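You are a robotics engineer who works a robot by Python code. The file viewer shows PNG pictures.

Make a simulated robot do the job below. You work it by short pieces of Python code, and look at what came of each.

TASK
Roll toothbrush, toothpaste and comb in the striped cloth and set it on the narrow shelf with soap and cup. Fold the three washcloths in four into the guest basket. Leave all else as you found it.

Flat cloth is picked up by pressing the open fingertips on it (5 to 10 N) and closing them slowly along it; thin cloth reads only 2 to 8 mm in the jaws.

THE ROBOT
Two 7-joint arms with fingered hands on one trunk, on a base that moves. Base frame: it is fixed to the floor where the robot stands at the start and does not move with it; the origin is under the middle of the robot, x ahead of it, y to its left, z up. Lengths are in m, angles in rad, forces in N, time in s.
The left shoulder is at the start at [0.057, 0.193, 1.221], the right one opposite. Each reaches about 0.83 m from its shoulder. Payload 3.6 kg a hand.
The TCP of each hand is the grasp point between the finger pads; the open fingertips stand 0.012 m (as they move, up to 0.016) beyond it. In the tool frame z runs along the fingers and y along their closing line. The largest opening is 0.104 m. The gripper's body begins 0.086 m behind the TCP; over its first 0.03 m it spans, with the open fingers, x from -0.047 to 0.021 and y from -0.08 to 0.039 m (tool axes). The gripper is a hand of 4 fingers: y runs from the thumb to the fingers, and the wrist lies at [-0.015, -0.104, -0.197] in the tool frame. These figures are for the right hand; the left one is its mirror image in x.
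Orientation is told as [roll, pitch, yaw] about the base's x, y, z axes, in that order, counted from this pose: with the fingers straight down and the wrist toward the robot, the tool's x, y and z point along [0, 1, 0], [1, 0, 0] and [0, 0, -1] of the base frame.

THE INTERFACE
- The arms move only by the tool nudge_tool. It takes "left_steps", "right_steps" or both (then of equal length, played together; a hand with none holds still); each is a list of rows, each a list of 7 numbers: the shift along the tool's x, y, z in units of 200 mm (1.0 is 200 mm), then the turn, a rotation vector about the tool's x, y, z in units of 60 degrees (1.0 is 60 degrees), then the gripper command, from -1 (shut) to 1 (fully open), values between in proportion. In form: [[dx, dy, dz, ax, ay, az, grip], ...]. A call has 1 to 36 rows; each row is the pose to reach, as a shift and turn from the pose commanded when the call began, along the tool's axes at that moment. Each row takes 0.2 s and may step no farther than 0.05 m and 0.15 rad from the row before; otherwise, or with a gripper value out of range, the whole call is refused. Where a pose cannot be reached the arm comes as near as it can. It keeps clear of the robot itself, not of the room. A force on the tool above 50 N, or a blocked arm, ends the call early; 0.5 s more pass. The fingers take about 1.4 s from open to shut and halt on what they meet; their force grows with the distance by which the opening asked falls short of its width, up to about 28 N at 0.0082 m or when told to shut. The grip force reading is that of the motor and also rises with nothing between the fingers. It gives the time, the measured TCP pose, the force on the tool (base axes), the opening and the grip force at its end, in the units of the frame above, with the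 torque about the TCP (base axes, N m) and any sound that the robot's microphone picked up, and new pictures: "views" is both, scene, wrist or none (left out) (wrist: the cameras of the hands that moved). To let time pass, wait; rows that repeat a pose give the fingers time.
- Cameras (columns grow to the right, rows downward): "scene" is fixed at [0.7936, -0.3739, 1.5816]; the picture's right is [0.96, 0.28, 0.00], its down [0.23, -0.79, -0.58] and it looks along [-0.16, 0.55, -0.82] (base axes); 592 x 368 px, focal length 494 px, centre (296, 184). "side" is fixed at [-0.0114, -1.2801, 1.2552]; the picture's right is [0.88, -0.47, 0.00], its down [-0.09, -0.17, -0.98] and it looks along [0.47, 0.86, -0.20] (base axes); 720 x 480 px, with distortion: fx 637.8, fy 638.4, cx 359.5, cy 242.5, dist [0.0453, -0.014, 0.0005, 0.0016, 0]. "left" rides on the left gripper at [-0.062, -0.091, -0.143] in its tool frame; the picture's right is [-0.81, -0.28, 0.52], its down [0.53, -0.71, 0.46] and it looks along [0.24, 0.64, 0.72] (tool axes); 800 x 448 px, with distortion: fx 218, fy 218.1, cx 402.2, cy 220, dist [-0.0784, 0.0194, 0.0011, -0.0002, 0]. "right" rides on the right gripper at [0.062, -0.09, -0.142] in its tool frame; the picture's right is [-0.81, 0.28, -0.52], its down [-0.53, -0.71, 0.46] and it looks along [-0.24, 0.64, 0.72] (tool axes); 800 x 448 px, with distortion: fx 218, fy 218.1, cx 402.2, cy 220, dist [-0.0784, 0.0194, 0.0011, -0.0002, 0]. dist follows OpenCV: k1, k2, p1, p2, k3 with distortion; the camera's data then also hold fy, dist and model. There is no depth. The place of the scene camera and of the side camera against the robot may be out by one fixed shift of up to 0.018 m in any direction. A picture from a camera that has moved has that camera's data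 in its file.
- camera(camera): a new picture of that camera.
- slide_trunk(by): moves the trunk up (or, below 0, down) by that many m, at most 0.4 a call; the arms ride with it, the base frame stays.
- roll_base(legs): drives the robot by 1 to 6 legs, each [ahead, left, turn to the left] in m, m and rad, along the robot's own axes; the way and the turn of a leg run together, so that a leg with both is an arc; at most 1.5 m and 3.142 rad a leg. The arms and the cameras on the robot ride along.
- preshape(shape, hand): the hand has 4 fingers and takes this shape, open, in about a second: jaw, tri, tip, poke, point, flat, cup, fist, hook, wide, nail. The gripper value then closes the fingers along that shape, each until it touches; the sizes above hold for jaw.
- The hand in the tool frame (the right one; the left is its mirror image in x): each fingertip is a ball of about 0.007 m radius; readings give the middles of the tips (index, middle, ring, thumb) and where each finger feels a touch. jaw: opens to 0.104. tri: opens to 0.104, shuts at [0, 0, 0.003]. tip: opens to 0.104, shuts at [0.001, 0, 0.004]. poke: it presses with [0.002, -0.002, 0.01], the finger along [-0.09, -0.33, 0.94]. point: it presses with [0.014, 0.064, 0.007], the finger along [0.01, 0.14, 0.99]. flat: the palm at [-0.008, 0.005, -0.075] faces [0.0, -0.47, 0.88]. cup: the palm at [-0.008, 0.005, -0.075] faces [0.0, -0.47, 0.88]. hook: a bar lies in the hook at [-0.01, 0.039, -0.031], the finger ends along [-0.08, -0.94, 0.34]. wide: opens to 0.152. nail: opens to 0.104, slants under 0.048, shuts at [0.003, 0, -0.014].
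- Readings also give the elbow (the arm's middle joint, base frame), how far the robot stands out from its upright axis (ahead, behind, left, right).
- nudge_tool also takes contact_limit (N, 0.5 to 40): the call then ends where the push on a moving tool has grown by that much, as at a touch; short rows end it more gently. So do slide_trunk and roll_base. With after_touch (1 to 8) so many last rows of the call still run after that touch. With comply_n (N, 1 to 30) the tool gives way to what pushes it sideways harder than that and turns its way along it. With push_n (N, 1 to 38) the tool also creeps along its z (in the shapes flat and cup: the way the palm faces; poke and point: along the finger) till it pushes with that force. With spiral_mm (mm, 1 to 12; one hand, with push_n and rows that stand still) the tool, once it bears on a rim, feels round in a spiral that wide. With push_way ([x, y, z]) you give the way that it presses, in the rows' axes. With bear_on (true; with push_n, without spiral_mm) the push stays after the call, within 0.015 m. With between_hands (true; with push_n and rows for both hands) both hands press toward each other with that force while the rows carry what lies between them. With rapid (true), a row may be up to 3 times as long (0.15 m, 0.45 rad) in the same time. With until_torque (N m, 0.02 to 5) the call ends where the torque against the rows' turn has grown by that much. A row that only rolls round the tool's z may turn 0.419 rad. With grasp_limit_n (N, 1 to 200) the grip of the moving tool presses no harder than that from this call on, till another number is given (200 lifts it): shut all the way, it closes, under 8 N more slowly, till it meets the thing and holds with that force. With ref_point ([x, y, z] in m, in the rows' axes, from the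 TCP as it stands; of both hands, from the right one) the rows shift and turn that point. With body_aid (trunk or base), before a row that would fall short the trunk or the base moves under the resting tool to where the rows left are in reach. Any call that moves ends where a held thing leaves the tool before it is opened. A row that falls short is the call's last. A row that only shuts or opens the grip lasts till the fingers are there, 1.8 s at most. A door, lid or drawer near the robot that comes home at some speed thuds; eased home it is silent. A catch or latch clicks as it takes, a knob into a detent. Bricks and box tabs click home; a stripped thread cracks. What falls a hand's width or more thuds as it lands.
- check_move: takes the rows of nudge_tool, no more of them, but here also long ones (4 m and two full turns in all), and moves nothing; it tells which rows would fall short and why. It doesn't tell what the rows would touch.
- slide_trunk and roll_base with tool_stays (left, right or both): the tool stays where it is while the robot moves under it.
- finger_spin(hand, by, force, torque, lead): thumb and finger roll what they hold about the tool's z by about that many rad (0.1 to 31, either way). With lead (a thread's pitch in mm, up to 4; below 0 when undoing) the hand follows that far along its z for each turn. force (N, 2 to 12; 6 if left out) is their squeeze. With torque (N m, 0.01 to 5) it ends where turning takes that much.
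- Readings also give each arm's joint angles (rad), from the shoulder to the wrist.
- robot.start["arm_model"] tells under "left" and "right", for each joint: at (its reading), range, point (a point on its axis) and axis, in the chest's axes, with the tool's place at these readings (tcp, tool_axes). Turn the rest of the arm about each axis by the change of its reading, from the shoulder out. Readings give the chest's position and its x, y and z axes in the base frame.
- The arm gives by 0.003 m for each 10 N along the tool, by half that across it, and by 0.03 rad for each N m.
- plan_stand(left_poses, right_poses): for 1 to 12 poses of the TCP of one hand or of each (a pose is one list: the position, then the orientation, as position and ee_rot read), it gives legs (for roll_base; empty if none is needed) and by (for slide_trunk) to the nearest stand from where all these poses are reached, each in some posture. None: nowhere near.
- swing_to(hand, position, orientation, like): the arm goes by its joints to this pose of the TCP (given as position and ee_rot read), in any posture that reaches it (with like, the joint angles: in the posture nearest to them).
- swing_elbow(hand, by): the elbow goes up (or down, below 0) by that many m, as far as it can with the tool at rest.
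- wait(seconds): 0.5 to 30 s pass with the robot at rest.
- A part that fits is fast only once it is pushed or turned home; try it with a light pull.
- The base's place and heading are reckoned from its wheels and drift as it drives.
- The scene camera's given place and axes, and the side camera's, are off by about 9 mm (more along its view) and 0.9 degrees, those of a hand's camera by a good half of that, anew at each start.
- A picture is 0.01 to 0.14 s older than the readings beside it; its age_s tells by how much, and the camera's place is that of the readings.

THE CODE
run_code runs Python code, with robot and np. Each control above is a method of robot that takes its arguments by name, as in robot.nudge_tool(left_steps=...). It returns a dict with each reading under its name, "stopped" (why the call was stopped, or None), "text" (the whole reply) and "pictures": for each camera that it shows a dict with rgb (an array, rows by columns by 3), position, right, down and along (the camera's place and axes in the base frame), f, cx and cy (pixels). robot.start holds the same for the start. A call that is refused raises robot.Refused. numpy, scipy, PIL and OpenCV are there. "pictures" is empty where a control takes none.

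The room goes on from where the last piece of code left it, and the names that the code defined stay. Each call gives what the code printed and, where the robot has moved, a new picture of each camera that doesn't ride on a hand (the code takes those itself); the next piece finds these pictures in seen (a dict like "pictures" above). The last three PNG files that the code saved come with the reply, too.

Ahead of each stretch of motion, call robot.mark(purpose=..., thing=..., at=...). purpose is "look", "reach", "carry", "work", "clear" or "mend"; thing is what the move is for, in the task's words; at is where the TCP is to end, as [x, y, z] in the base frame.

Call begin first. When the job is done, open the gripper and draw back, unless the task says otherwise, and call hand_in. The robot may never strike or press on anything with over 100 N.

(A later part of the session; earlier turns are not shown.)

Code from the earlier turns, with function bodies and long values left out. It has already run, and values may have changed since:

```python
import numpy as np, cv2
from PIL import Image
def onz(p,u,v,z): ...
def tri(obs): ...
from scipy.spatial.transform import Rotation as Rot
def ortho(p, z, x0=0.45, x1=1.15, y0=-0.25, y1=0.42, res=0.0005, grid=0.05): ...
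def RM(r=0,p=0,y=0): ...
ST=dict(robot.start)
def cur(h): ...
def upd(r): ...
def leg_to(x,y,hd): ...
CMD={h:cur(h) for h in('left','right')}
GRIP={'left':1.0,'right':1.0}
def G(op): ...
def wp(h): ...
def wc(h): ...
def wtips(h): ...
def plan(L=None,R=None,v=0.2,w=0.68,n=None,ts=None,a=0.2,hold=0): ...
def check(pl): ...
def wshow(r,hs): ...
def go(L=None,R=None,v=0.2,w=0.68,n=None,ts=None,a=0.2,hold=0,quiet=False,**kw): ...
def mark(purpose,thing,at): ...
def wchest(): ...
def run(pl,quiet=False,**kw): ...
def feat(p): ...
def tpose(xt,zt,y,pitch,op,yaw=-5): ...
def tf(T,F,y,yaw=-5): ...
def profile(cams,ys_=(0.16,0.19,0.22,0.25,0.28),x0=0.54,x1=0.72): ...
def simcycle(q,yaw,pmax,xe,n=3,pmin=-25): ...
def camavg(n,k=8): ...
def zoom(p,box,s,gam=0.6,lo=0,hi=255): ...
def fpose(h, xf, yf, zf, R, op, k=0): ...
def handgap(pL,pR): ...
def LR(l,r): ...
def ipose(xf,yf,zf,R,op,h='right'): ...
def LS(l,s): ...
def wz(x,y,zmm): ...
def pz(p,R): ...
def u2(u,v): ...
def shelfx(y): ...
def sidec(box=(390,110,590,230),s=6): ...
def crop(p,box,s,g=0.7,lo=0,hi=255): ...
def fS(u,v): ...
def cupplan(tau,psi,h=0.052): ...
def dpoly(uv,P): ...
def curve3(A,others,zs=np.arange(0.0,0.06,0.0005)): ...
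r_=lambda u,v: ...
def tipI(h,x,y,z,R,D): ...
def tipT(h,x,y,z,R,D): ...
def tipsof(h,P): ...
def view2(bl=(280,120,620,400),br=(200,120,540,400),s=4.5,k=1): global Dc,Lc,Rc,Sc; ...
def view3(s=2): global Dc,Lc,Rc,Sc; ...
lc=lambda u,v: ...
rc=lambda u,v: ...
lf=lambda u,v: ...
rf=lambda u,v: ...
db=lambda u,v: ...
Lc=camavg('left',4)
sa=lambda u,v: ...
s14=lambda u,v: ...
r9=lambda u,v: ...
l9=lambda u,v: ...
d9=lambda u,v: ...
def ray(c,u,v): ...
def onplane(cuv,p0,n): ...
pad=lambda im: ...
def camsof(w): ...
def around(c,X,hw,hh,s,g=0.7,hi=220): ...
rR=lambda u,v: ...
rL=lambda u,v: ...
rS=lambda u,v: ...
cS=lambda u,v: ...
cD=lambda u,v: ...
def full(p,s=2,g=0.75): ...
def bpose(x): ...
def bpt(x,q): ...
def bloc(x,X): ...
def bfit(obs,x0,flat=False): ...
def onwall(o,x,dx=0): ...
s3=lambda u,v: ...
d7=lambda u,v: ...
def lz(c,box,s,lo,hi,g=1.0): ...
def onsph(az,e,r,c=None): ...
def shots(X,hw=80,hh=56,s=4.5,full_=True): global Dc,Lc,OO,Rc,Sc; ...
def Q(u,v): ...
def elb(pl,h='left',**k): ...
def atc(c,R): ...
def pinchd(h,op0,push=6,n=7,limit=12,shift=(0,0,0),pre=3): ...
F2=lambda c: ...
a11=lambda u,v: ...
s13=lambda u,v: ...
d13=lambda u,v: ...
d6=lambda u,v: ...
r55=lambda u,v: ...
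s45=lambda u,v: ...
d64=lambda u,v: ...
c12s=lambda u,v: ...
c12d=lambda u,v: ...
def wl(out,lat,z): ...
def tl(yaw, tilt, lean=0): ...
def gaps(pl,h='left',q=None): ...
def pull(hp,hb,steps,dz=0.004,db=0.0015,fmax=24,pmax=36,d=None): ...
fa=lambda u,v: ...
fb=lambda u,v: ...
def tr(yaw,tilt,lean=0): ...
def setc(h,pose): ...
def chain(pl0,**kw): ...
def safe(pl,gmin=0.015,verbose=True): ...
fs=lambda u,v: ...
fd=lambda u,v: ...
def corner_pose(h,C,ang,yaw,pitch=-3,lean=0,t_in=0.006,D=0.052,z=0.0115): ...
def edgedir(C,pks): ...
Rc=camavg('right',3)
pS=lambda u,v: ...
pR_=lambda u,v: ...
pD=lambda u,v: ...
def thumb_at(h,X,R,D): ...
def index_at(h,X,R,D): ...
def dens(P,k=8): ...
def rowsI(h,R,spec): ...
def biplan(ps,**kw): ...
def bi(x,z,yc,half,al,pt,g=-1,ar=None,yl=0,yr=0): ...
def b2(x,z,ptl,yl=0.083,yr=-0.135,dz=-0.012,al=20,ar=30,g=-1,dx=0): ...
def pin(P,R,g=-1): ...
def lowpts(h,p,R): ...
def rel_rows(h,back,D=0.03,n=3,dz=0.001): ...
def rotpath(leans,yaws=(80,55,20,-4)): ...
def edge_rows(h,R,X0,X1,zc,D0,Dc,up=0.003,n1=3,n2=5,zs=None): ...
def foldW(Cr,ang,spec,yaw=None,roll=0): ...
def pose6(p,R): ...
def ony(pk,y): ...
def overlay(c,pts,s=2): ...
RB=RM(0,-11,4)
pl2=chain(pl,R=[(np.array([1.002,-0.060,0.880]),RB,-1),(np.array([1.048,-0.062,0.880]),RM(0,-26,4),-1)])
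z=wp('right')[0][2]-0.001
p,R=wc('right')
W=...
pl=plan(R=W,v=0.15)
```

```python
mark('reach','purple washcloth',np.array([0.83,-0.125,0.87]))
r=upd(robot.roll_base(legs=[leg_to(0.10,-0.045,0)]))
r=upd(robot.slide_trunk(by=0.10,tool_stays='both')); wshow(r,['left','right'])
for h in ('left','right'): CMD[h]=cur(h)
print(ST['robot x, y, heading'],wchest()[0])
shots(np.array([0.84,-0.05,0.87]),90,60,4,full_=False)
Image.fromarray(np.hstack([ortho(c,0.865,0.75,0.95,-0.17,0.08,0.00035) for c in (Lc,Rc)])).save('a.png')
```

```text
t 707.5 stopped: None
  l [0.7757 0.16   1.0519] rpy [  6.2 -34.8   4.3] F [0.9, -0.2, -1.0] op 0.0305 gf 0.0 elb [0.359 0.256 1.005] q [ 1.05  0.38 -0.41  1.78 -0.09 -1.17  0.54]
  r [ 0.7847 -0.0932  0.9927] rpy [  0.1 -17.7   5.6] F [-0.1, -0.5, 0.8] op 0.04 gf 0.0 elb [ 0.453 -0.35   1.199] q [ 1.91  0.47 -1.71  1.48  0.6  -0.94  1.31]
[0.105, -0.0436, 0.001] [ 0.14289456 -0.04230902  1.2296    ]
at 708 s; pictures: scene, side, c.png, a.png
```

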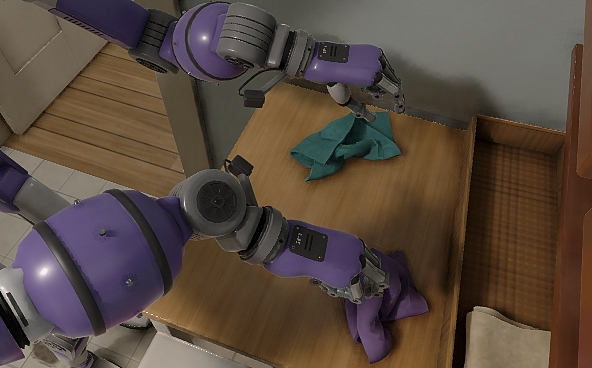

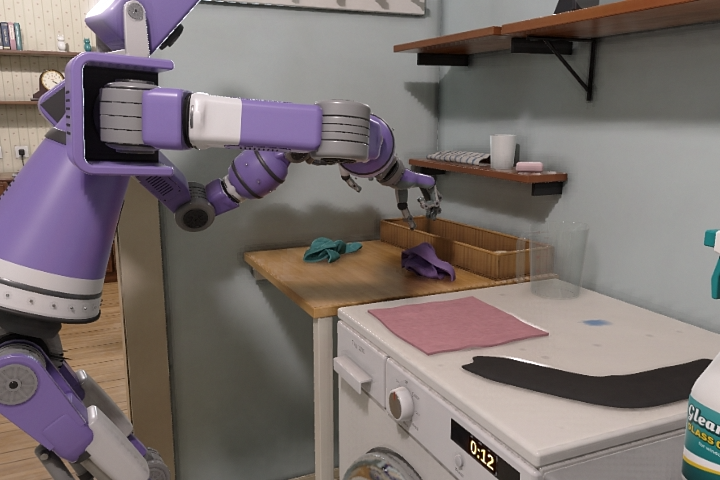

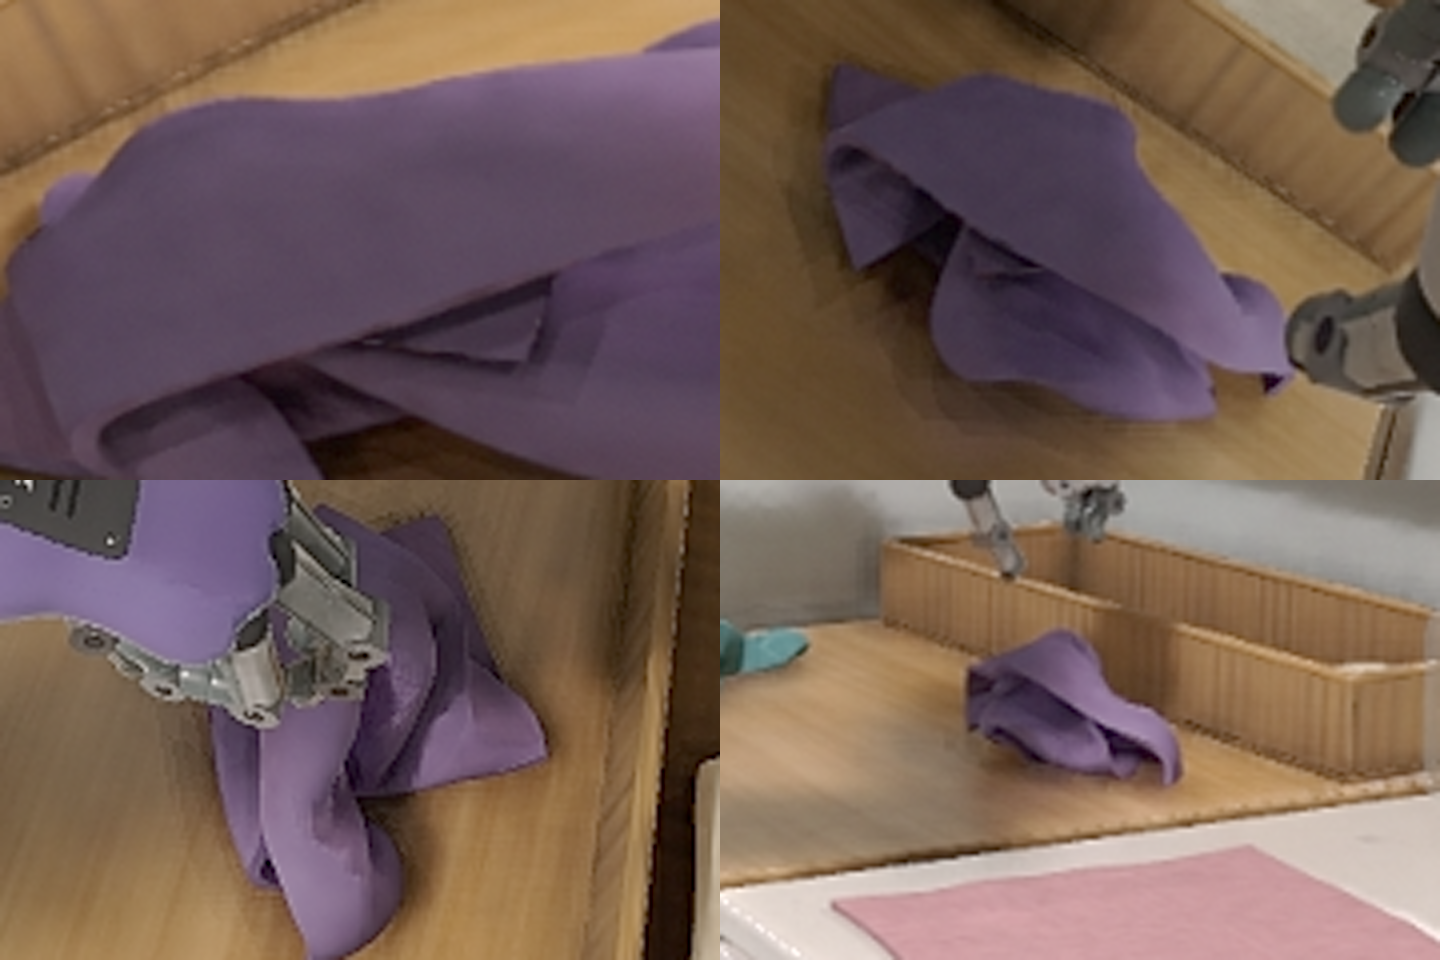

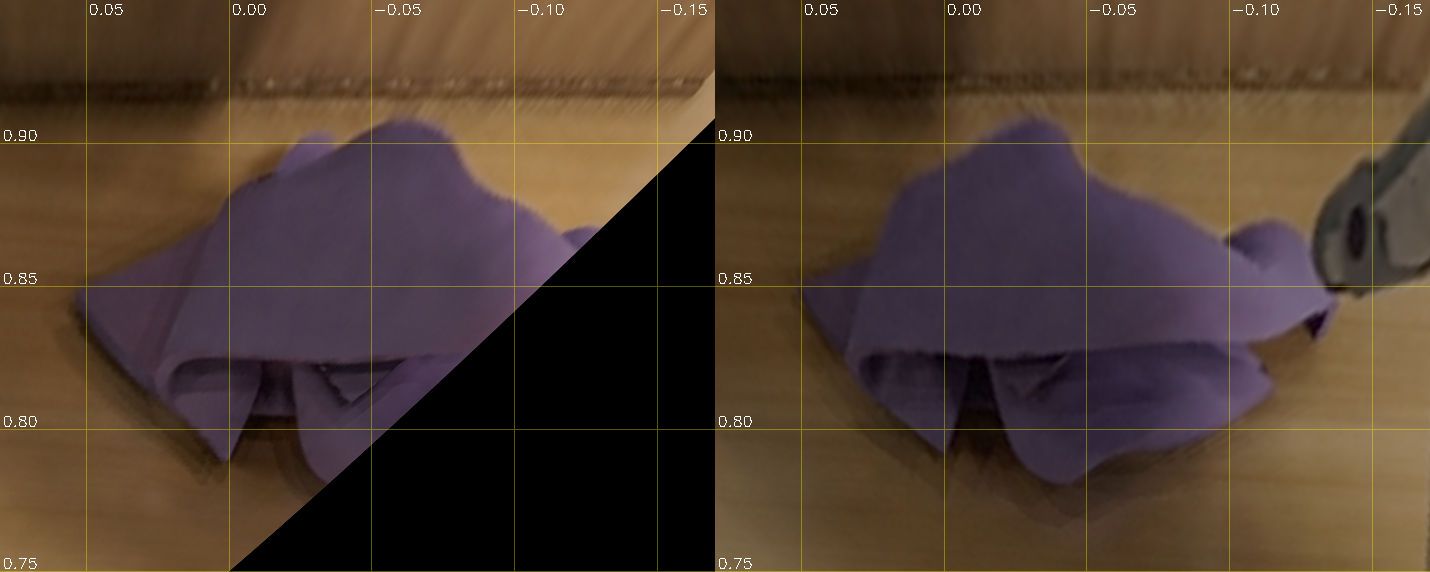

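```python
print('P1',tri([Q(857,269),Q(970,730)]))
print('P2',tri([Q(1274,393),Q(1168,785)]))
hs=dens([(972,690),(972,668),(1008,672),(1035,685),(1060,700),(1085,716),(1110,728),(1135,735),(1152,745),(1163,765),(1168,785)])
for u,v in [(833,170),(848,146),(890,165),(945,205),(1000,238),(1060,274),(1120,312),(1180,348),(1230,367),(1265,372),(1285,375)]:
    c=[tri([Q(u,v),Q(*p)]) for p in hs]; i=np.argmin([x[1][0] for x in c]); print((u,v),hs[i].round(),c[i][0].round(4),c[i][1])
hs=dens([(262,735),(260,790),(265,840),(285,880),(302,920),(312,958)])
for u,v in [(1060,274),(1120,312),(1180,348),(1230,367),(1265,372),(1285,375)]:
    c=[tri([Q(u,v),Q(*p)]) for p in hs]; i=np.argmin([x[1][0] for x in c]); print((u,v),hs[i].round(),c[i][0].round(4),c[i][1])
shots(np.array([0.835,-0.11,0.865]),36,24,10,full_=False)
```

```text
P1 (array([7.93946896e-01, 5.83188076e-04, 8.59754359e-01]), [0.8, 0.8])
P2 (array([ 0.84058225, -0.13612342,  0.85328115]), [1.7, 1.7])
(833, 170) [972. 690.] [0.8062 0.0214 0.878 ] [1.0, 1.0]
(848, 146) [972. 674.] [0.8067 0.0209 0.8888] [0.1, 0.1]
(890, 165) [981. 669.] [0.8047 0.0076 0.8945] [0.0, 0.0]
(945, 205) [994. 670.] [ 0.8017 -0.0116  0.8975] [0.3, 0.3]
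(1000, 238) [1008.  672.] [ 0.8    -0.0291  0.9004] [0.1, 0.1]
(1060, 274) [1028.  682.] [ 0.8021 -0.0481  0.8983] [0.1, 0.1]
(1120, 312) [1054.  696.] [ 0.806  -0.0688  0.8934] [0.0, 0.0]
(1180, 348) [1085.  716.] [ 0.8126 -0.0912  0.8857] [0.0, 0.0]
(1230, 367) [1113.  729.] [ 0.8196 -0.1094  0.8815] [0.2, 0.2]
(1265, 372) [1139.  738.] [ 0.8282 -0.1224  0.8781] [0.0, 0.0]
(1285, 375) [1152.  745.] [ 0.8325 -0.1299  0.8756] [0.9, 0.9]
(1060, 274) [262. 735.] [ 0.8098 -0.0576  0.8778] [11.1, 11.1]
(1120, 312) [262. 735.] [ 0.8058 -0.0711  0.8909] [2.7, 2.7]
(1180, 348) [260. 776.] [ 0.8071 -0.0896  0.8928] [0.0, 0.0]
(1230, 367) [264. 828.] [ 0.8124 -0.1067  0.8909] [0.0, 0.0]
(1265, 372) [285. 880.] [ 0.8237 -0.1204  0.8837] [0.1, 0.1]
(1285, 375) [302. 920.] [ 0.8327 -0.13    0.8767] [0.0, 0.0]
at 708 s; pictures: c.png
```

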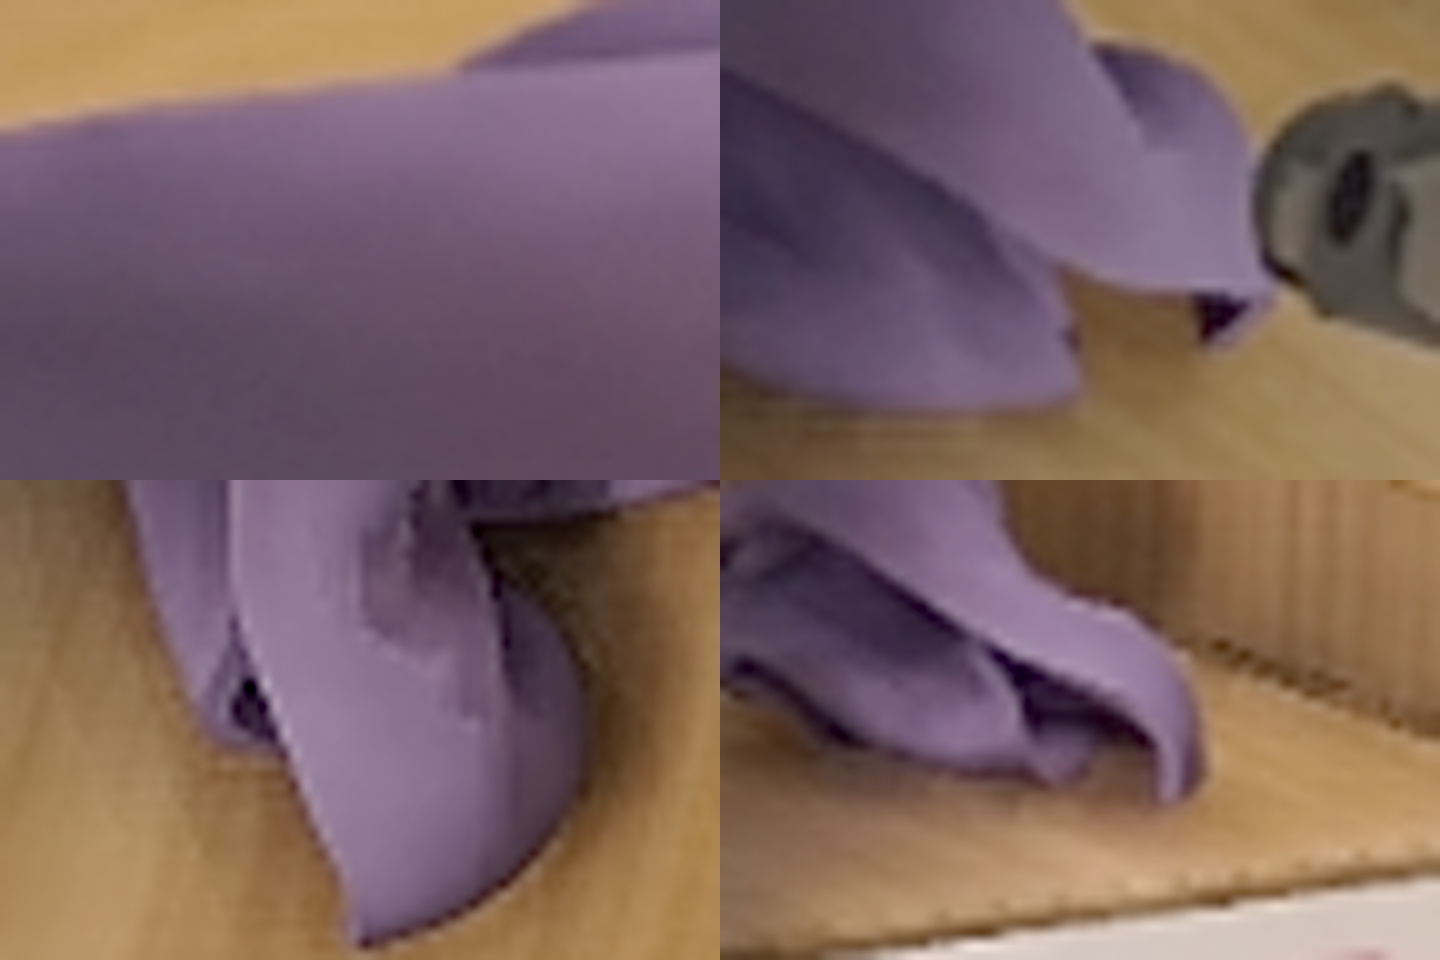

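```python
def RH(h,yaw,dep,roll=0):
    R=RM(0,-(90-27.8-dep),yaw); a=R@np.array([0,np.sin(np.radians(27.8)),np.cos(np.radians(27.8))])
    return Rot.from_rotvec(a*np.radians(roll if h=='right' else -roll)).as_matrix()@R
RR_=RH('right',17,27,42); RL_=RH('left',-15,26,22)
print(RR_.round(2),RL_.round(2))
r=upd(robot.preshape(shape='tip',hand='right')); GRIP['right']=1.0; CMD['right']=cur('right')
pR=thumb_at('right',np.array([0.792,-0.131,0.872]),RR_,0.042); pL=thumb_at('left',np.array([0.765,0.016,0.888]),RL_,0.048)
pl=plan(L=[(np.array([0.765,0.085,0.96]),RH('left',-6,27,10),G(0.032)),pL],R=[(np.array([0.785,-0.122,0.935]),RH('right',12,34,20),G(0.05)),pR],v=0.15)
print(lowpts('right',*pR[:2]),lowpts('left',*pL[:2]))
if safe(pl) and check(pl):
    mark('reach','purple washcloth, two corners',pR[0])
    r=run(pl); print(wtips('left').round(4),wtips('right').round(4))
    shots(np.array([0.82,-0.055,0.87]),120,80,3)
```

```text
[[ 0.07  0.86  0.51]
 [ 0.8  -0.36  0.48]
 [ 0.6   0.37 -0.71]] [[ 0.08  0.84  0.54]
 [ 0.94  0.12 -0.33]
 [-0.34  0.53 -0.78]]
(array([0.883, 0.87 , 0.853, 0.911, 0.882, 0.895, 0.9  , 0.957, 0.914]), array([0.85, 0.84, 0.78, 0.83, 0.74, 0.76, 0.69, 0.66, 0.62])) (array([0.911, 0.905, 0.868, 0.942, 0.898, 0.925, 0.923, 0.957, 0.936]), array([0.82, 0.82, 0.75, 0.81, 0.71, 0.74, 0.66, 0.63, 0.59]))
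rows 10 handgap mm [60 65 71 74 76 76 75 73 71 70]
  left err 0.0001 q4 1.44..1.79 q6 -1.15..-0.57 elbow end [0.324 0.19  0.957] zmin 0.957 wall gap elbow 0.071 wrist 0.179
  right err 0.0002 q4 1.27..1.53 q6 -0.93..-0.52 elbow end [ 0.396 -0.373  1.065] zmin 1.065 
  safe: True
check 10 rows: every row is in reach
t 711.5 stopped: None
  l [0.7829 0.0196 0.9049] rpy [-23.1 -32.4   8.3] F [0.2, -0.2, -0.2] op 0.0341 gf 0.1 elb [0.328 0.2   0.963] q [ 0.88  0.19 -0.48  1.44 -0.07 -0.58  0.82]
  r [ 0.8084 -0.1403  0.8852] rpy [ 39.9 -22.2 -22.4] F [-0.8, -0.7, -0.4] op 0.0289 gf 0.0 elb [ 0.392 -0.373  1.063] q [ 1.35  0.55 -1.34  1.27 -0.23 -0.52  2.18]
  | left joints allow a turn about the tool's z of: [2.094, -1.047]
  | right joints allow a turn about the tool's z of: [2.094, -1.396]
[[0.8063 0.0215 0.9152]
 [0.7551 0.0426 0.9364]
 [0.749  0.0602 0.9357]
 [0.7644 0.0156 0.8898]] [[ 0.8281 -0.1457  0.8901]
 [ 0.7802 -0.1693  0.9113]
 [ 0.7731 -0.1839  0.9074]
 [ 0.7916 -0.1312  0.8756]]
at 712 s; pictures: scene, side, c.png, a.png, b.png
```

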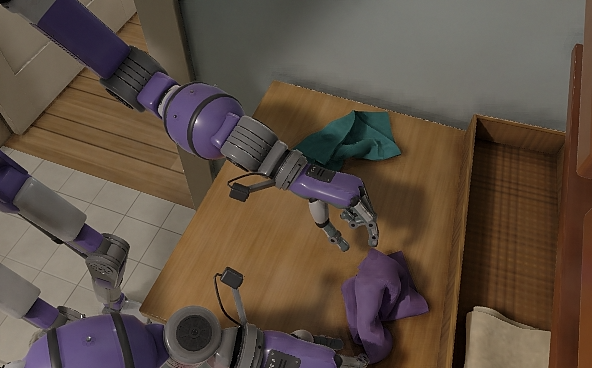

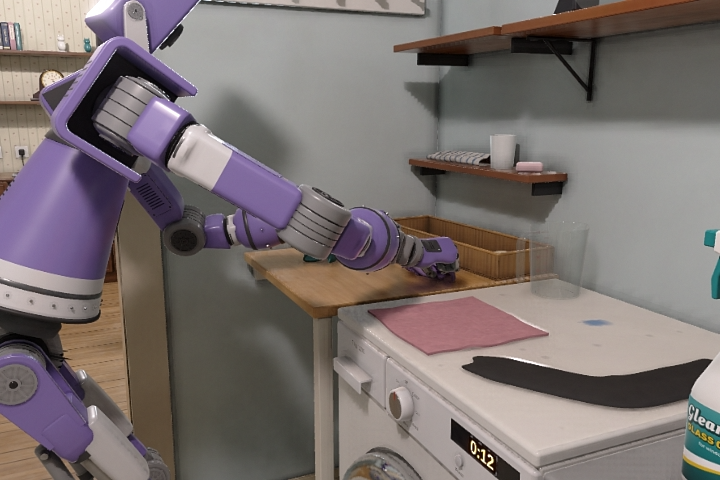

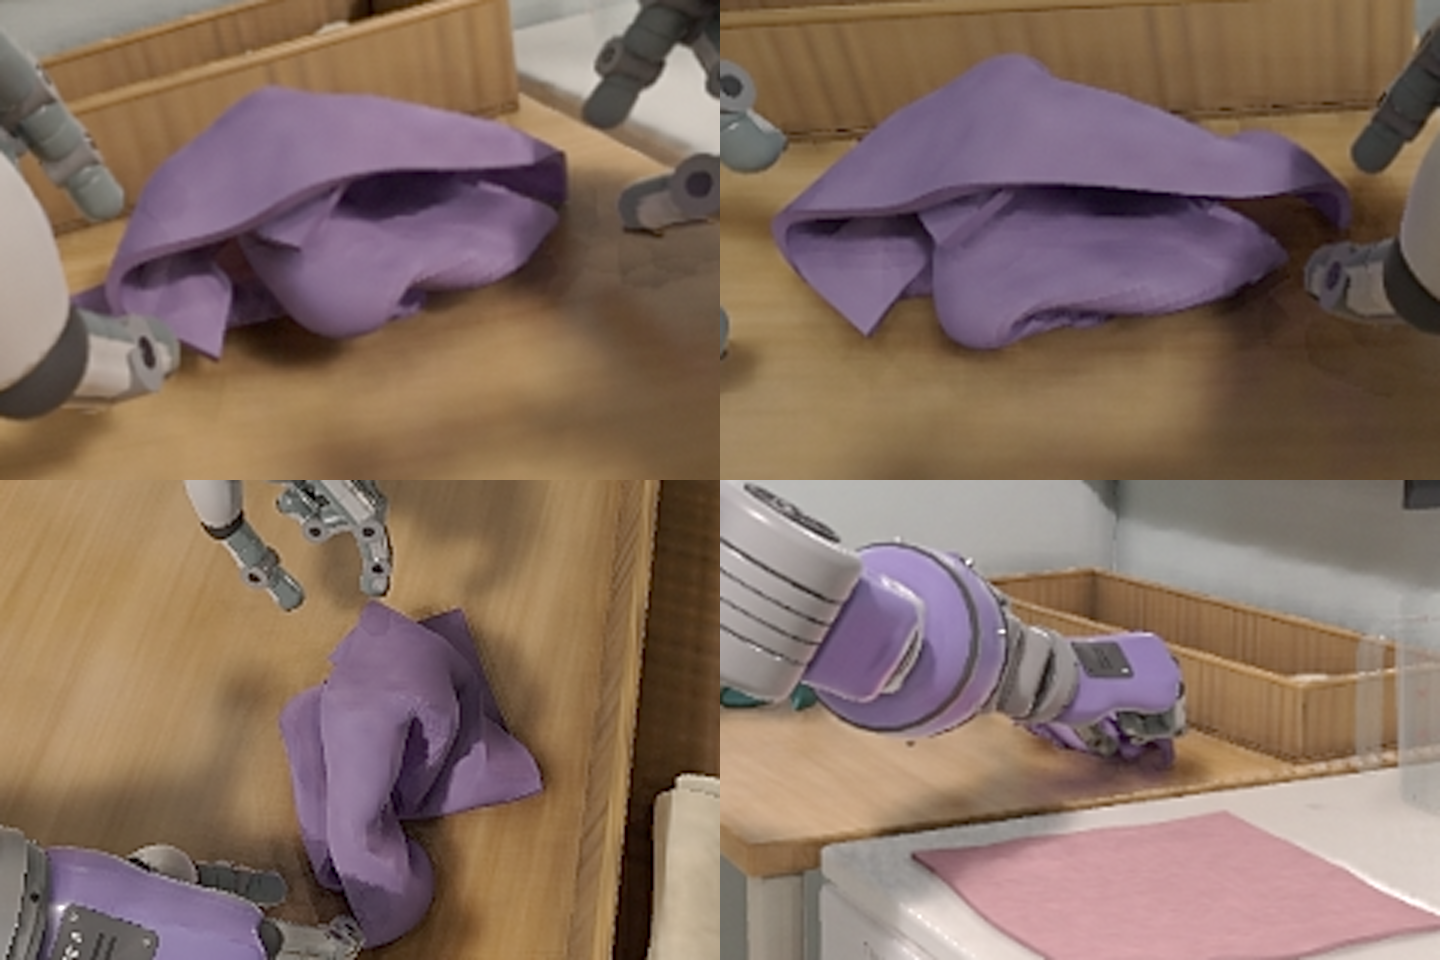

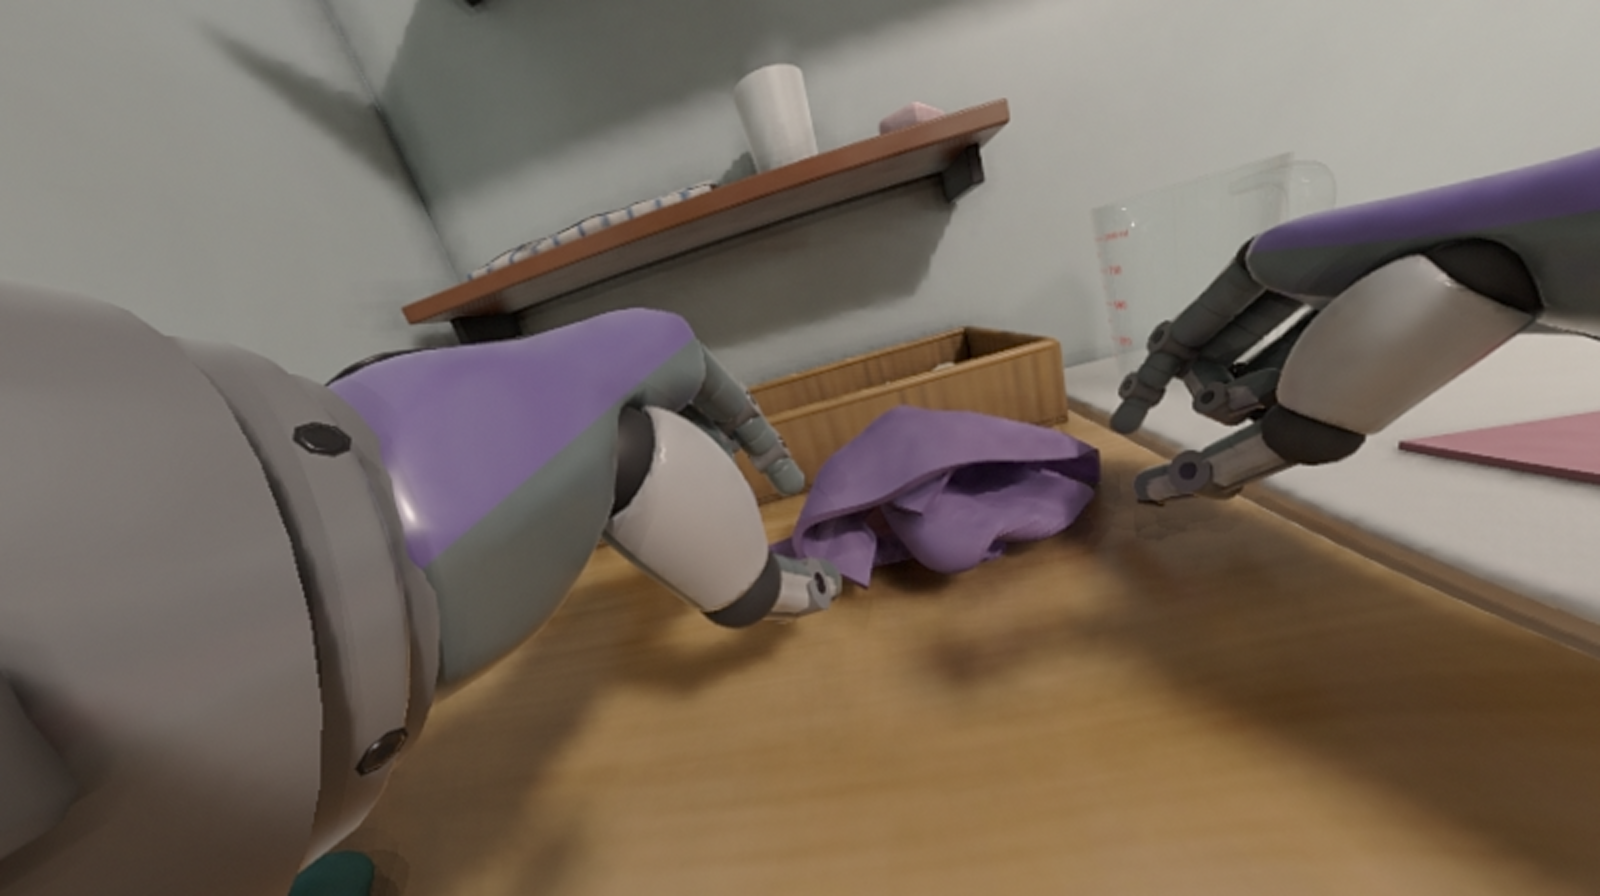

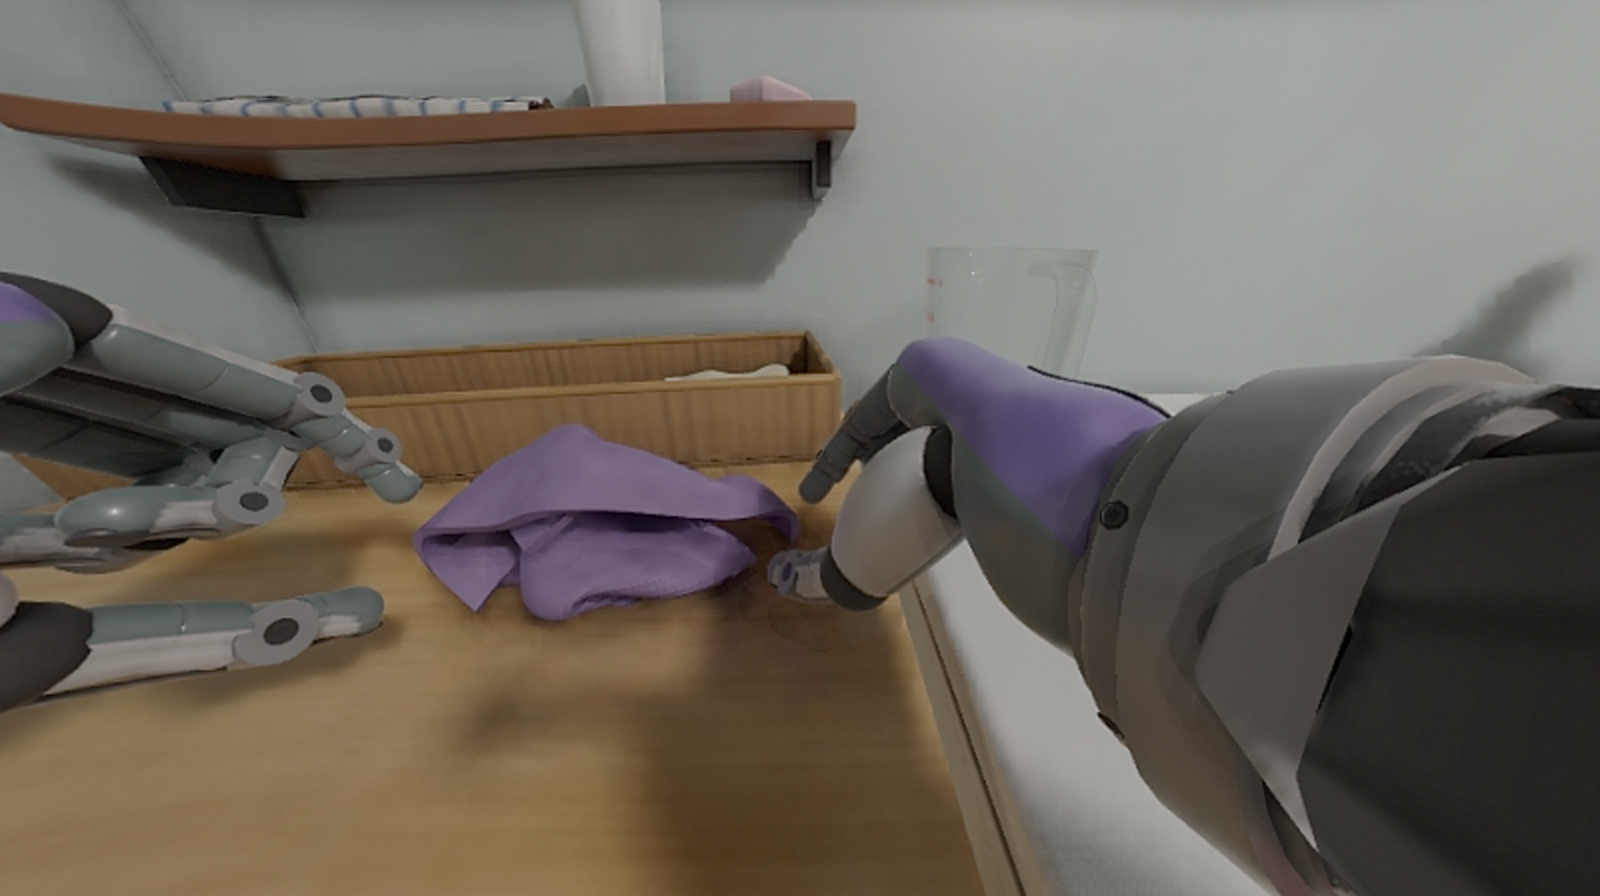

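```python
print('P1',tri([Q(218,357),Q(867,335)])); print('tab r',tri([Q(229,283),Q(927,262)])); print('P2',tri([Q(563,205),Q(1343,230)]))
print('3rd',tri([Q(298,247),Q(940,243)]))
hr=dens([(867,335),(820,290),(785,250),(777,228),(795,214),(850,212),(910,205),(960,188),(1040,184),(1140,190),(1240,198),(1290,195),(1325,200),(1342,215),(1345,230)])
for u,v in [(170,335),(125,312),(110,290),(120,268),(160,250),(220,232),(280,205),(350,175),(450,170),(520,166),(550,156),(565,160),(566,185)]:
    c=[tri([Q(u,v),Q(*p)]) for p in hr]; e=np.array([x[1][0]+ (0 if abs(x[0][0]-0.815)<0.03 else 99) for x in c]); i=np.argmin(e); print((u,v),hr[i].round(),c[i][0].round(4),c[i][1])
print('blob end',tri([Q(557,212),Q(1283,257)]))
```

```text
P1 (array([7.95205229e-01, 2.11144865e-04, 8.60509117e-01]), [0.7, 0.7])
tab r (array([ 0.81552094, -0.00932626,  0.87024346]), [0.5, 0.5])
P2 (array([ 0.84172696, -0.13501799,  0.85139233]), [1.0, 1.0])
3rd (array([ 0.79459107, -0.0294981 ,  0.89037397]), [1.1, 1.1])
(170, 335) [838. 307.] [0.8042 0.0127 0.8646] [0.4, 0.4]
(125, 312) [802. 270.] [0.8118 0.0251 0.8721] [0.2, 0.2]
(110, 290) [783. 244.] [0.812  0.0275 0.8811] [0.1, 0.1]
(120, 268) [777. 228.] [0.8065 0.0216 0.8906] [0.0, 0.0]
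(160, 250) [777. 228.] [0.7922 0.0075 0.9004] [0.0, 0.0]
(220, 232) [910. 205.] [ 0.8154 -0.0104  0.8896] [0.3, 0.3]
(280, 205) [1010.  186.] [ 0.8299 -0.0326  0.8858] [0.0, 0.0]
(350, 175) [1020.  185.] [ 0.8027 -0.0498  0.9026] [0.1, 0.1]
(450, 170) [1165.  192.] [ 0.8145 -0.0835  0.8902] [0.3, 0.3]
(520, 166) [1278.  196.] [ 0.8295 -0.114   0.8768] [0.0, 0.0]
(550, 156) [1294.  196.] [ 0.8215 -0.1197  0.8818] [0.1, 0.1]
(565, 160) [1325.  200.] [ 0.8281 -0.1288  0.8752] [0.1, 0.1]
(566, 185) [1343.  219.] [ 0.8378 -0.1347  0.8603] [0.0, 0.0]
blob end (array([ 0.81258183, -0.11529493,  0.86652699]), [0.1, 0.1])
at 712 s; pictures: none, as the robot has not moved
```

```python
eR=wtips('right')[3]-np.array([0.792,-0.131,0.872]); eL=wtips('left')[3]-np.array([0.765,0.016,0.888]); print(eR.round(4),eL.round(4), (wp('right')[0]-wc('right')[0]).round(4))
cR=np.array([0,0,0.002]); 
WR=[thumb_at('right',np.array(X)-cR,RR_,D) for X,D in [((0.806,-0.1265,0.864),0.042),((0.822,-0.1245,0.862),0.042),((0.836,-0.123,0.862),0.042),((0.848,-0.119,0.863),0.041)]]
WL=[thumb_at('left',np.array(X)-[0,0,0.001],RL_,D) for X,D in [((0.785,0.012,0.884),0.048),((0.800,0.010,0.881),0.048),((0.814,0.009,0.880),0.048),((0.827,0.009,0.880),0.048)]]
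pl0=plan(L=WL,R=WR,v=0.05)
X=np.array([0.848,-0.119,0.863])-cR
rowsR=[thumb_at('right',X+[0.0005*i,0,0.0005*i],RR_,D) for i,D in enumerate((0.035,0.029,0.023,0.018,0.0145,0.0145,0.0145))]
pl={'right':pl0['right']+rowsR,'left':pl0['left']+[pl0['left'][-1]]*len(rowsR)}
if safe(pl):
    r=run(pl,grasp_limit_n=12); print(wtips('left').round(4),wtips('right').round(4))
    shots(np.array([0.83,-0.055,0.87]),120,80,3,full_=False)
```

```text
[-0.0004 -0.0002  0.0036] [-0.0006 -0.0004  0.0018] [0. 0. 0.]
rows 16 handgap mm [68 64 61 58 56 55 53 51 49 48 46 45 44 43 43 43]
  right err 0.0000 q4 0.82..1.26 q6 -0.52..-0.31 elbow end [ 0.42  -0.312  1.061] zmin 1.058 
  left err 0.0002 q4 1.04..1.43 q6 -0.57..-0.39 elbow end [0.379 0.171 0.998] zmin 0.962 wall gap elbow 0.131 wrist 0.231
  safe: True
t 715.2 stopped: None
  r [ 0.8552 -0.1238  0.8679] rpy [ 39.9 -22.1 -22.4] F [-0.9, 0.2, 0.5] op 0.0 gf 12.1 elb [ 0.42  -0.31   1.063] q [ 1.39  0.33 -1.32  0.86 -0.31 -0.33  2.23]
  l [0.8472 0.0129 0.8948] rpy [-23.1 -32.4   8.3] F [-0.3, 0.7, -0.3] op 0.0341 gf 0.0 elb [0.378 0.166 0.998] q [ 1.09  0.1  -0.49  1.03 -0.05 -0.39  0.8 ]
  | left joints allow a turn about the tool's z of: [1.047, -1.571]
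  | right joints allow a turn about the tool's z of: [1.222, -0.175]
[[0.8706 0.0149 0.9051]
 [0.8195 0.036  0.9263]
 [0.8133 0.0535 0.9256]
 [0.8288 0.0089 0.8797]] [[ 0.8643 -0.1239  0.868 ]
 [ 0.8266 -0.1528  0.8968]
 [ 0.8188 -0.1688  0.8901]
 [ 0.8496 -0.1181  0.8613]]
at 716 s; pictures: scene, side, c.png
```

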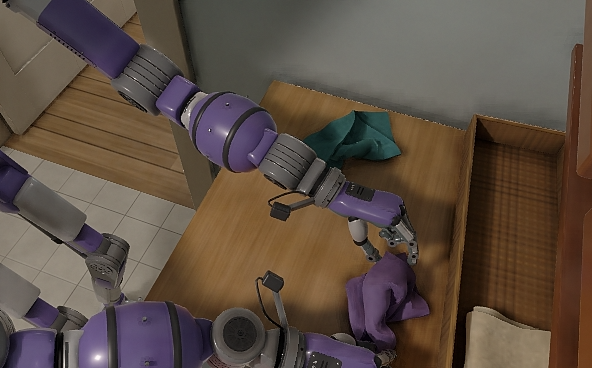

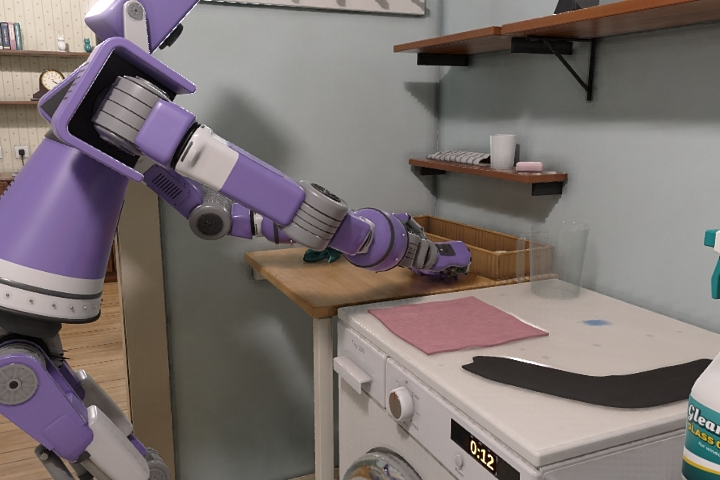

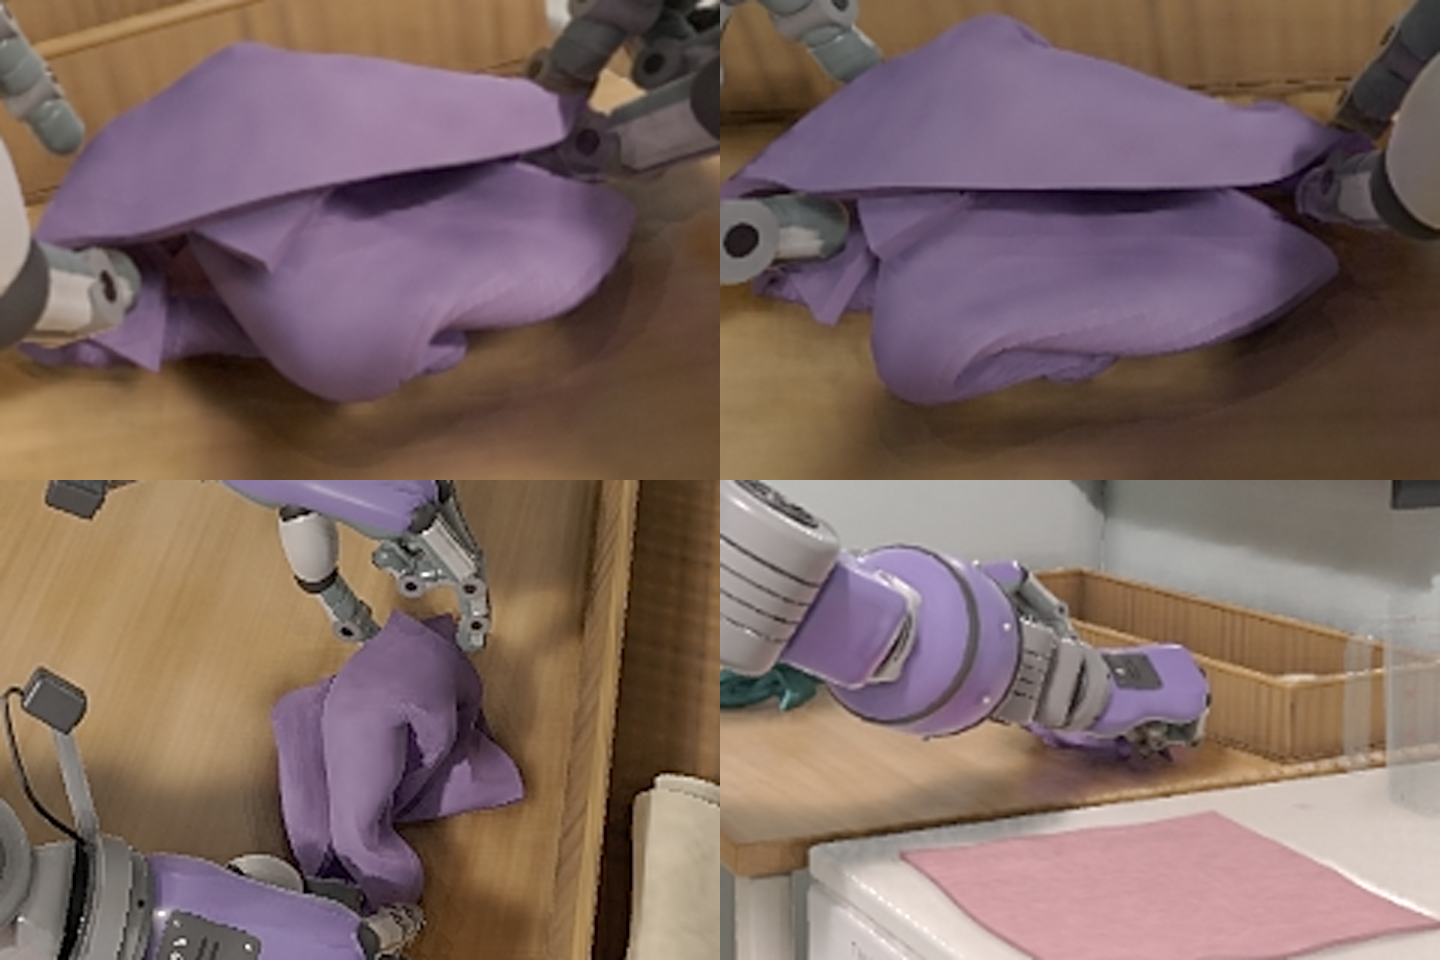

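```python
def zoom2(XL,XR,hw=36,hh=24,s=10,g=0.6):
    global OO
    OO={}; ims=[]
    for k,c,X in (('L',Lc,XL),('R',Rc,XL),('S',Lc,XR),('D',Rc,XR)):
        im,o=around(c,X,hw,hh,s); ims.append((255*(im/255.)**g).astype('u1')); OO[k]=(c,o,s,im.shape)
    Image.fromarray(np.vstack([np.hstack(ims[:2]),np.hstack(ims[2:])])).save('c.png')
zoom2(np.array([0.825,0.012,0.882]),np.array([0.85,-0.122,0.868]),45,30,8,0.75)
```

```text
at 716 s; pictures: c.png
```

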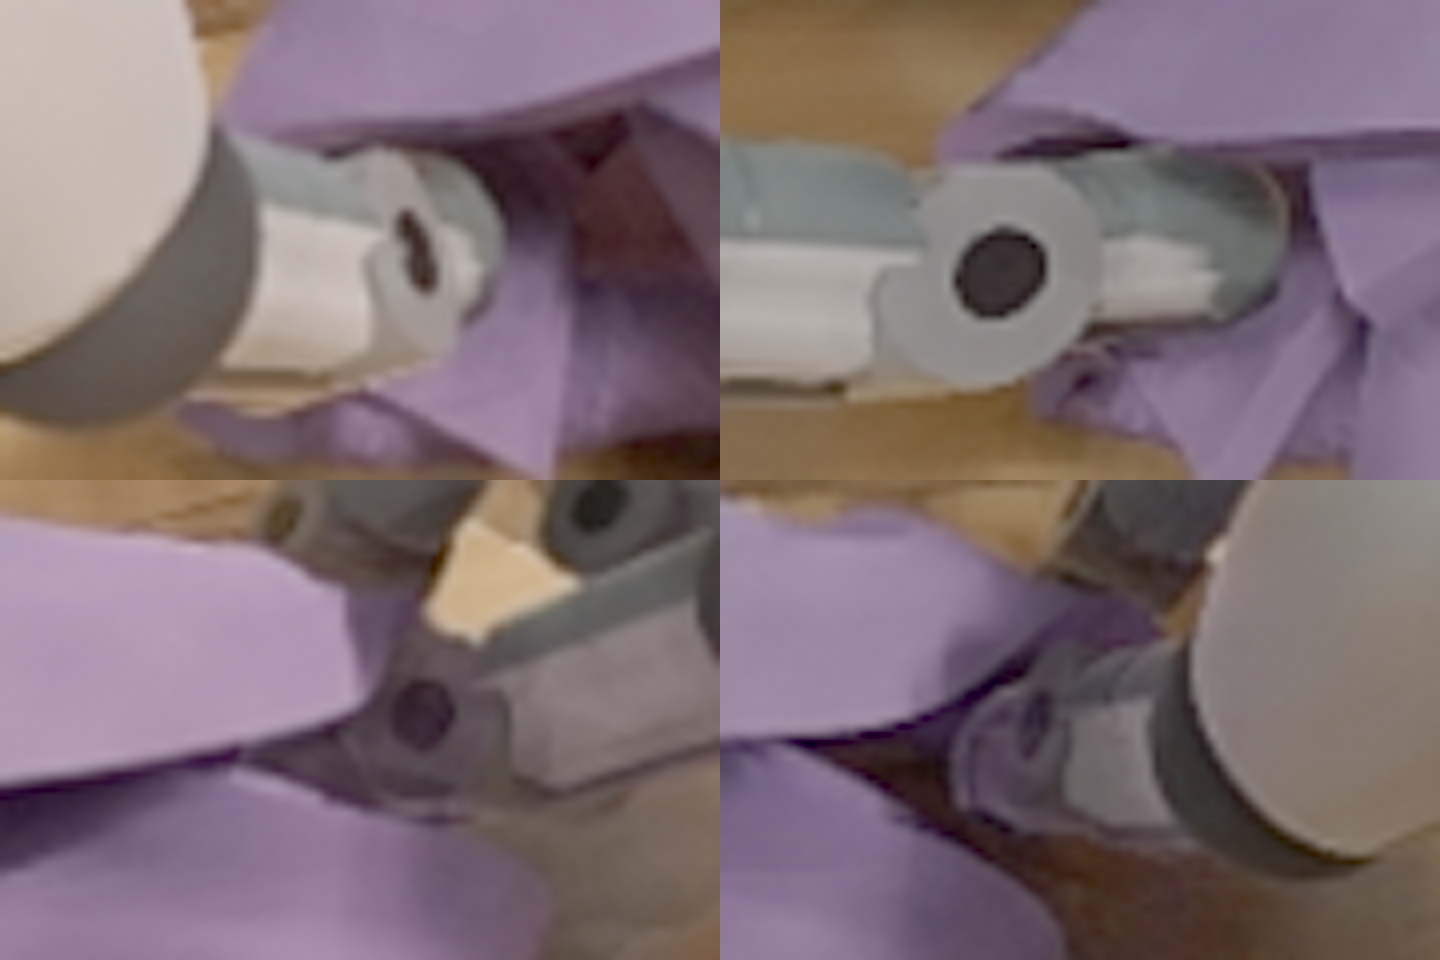

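```python
p,R=wc('right')
WR=[(p+[-0.008,-0.002,0.015],RH('right',17,26,38),-1),(np.array([0.822,-0.128,0.897]),RH('right',18,24,28),-1),(np.array([0.808,-0.130,0.903]),RH('right',18,24,22),-1)]
WL=[thumb_at('left',np.array([0.830,0.010,0.879]),RH('left',-15,24,22),0.046),thumb_at('left',np.array([0.833,0.018,0.880]),RH('left',-16,20,22),0.042),thumb_at('left',np.array([0.834,0.036,0.882]),RH('left',-18,18,22),0.038)]
pl=plan(L=WL,R=WR,v=0.05,w=0.4)
if safe(pl):
    mark('work','purple washcloth: run the thumb along the hem to the corner',WL[-1][0])
    r=run(pl); print(wtips('left')[[0,3]].round(4),wtips('right')[[0,3]].round(4))
    shots(np.array([0.82,-0.04,0.88]),144,96,2.5,full_=False)
    import shutil; shutil.copy('c.png','a.png'); zoom2(wtips('left')[3],wtips('right')[3],45,30,8,0.75)
```

```text
rows 9 handgap mm [43 43 46 51 58 67 77 87 90]
  left err 0.0002 q4 1.00..1.02 q6 -0.38..-0.15 elbow end [0.371 0.196 0.995] zmin 0.991 wall gap elbow 0.130 wrist 0.194
  right err 0.0000 q4 0.90..1.31 q6 -0.50..-0.36 elbow end [ 0.402 -0.378  1.081] zmin 1.064 
  safe: True
t 718.6 stopped: None
  l [0.8474 0.0388 0.8956] rpy [-27.4 -39.6   7.3] F [0.1, 0.0, -0.1] op 0.0241 gf 0.1 elb [0.37  0.194 0.992] q [ 1.06  0.19 -0.52  1.   -0.   -0.15  0.83]
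  r [ 0.8084 -0.1294  0.903 ] rpy [ 24.7 -33.9  -5.8] F [0.6, -0.4, -0.4] op 0.0 gf 12.3 elb [ 0.403 -0.378  1.08 ] q [ 1.43  0.57 -1.45  1.3  -0.38 -0.5   2.06]
  | left joints allow a turn about the tool's z of: [0.873, -2.094]
  | right joints allow a turn about the tool's z of: [2.443, -1.571]
[[0.8655 0.0392 0.9045]
 [0.8336 0.0356 0.8806]] [[ 0.8173 -0.1257  0.9043]
 [ 0.8037 -0.126   0.8958]]
at 720 s; pictures: scene, side, a.png, c.png
```

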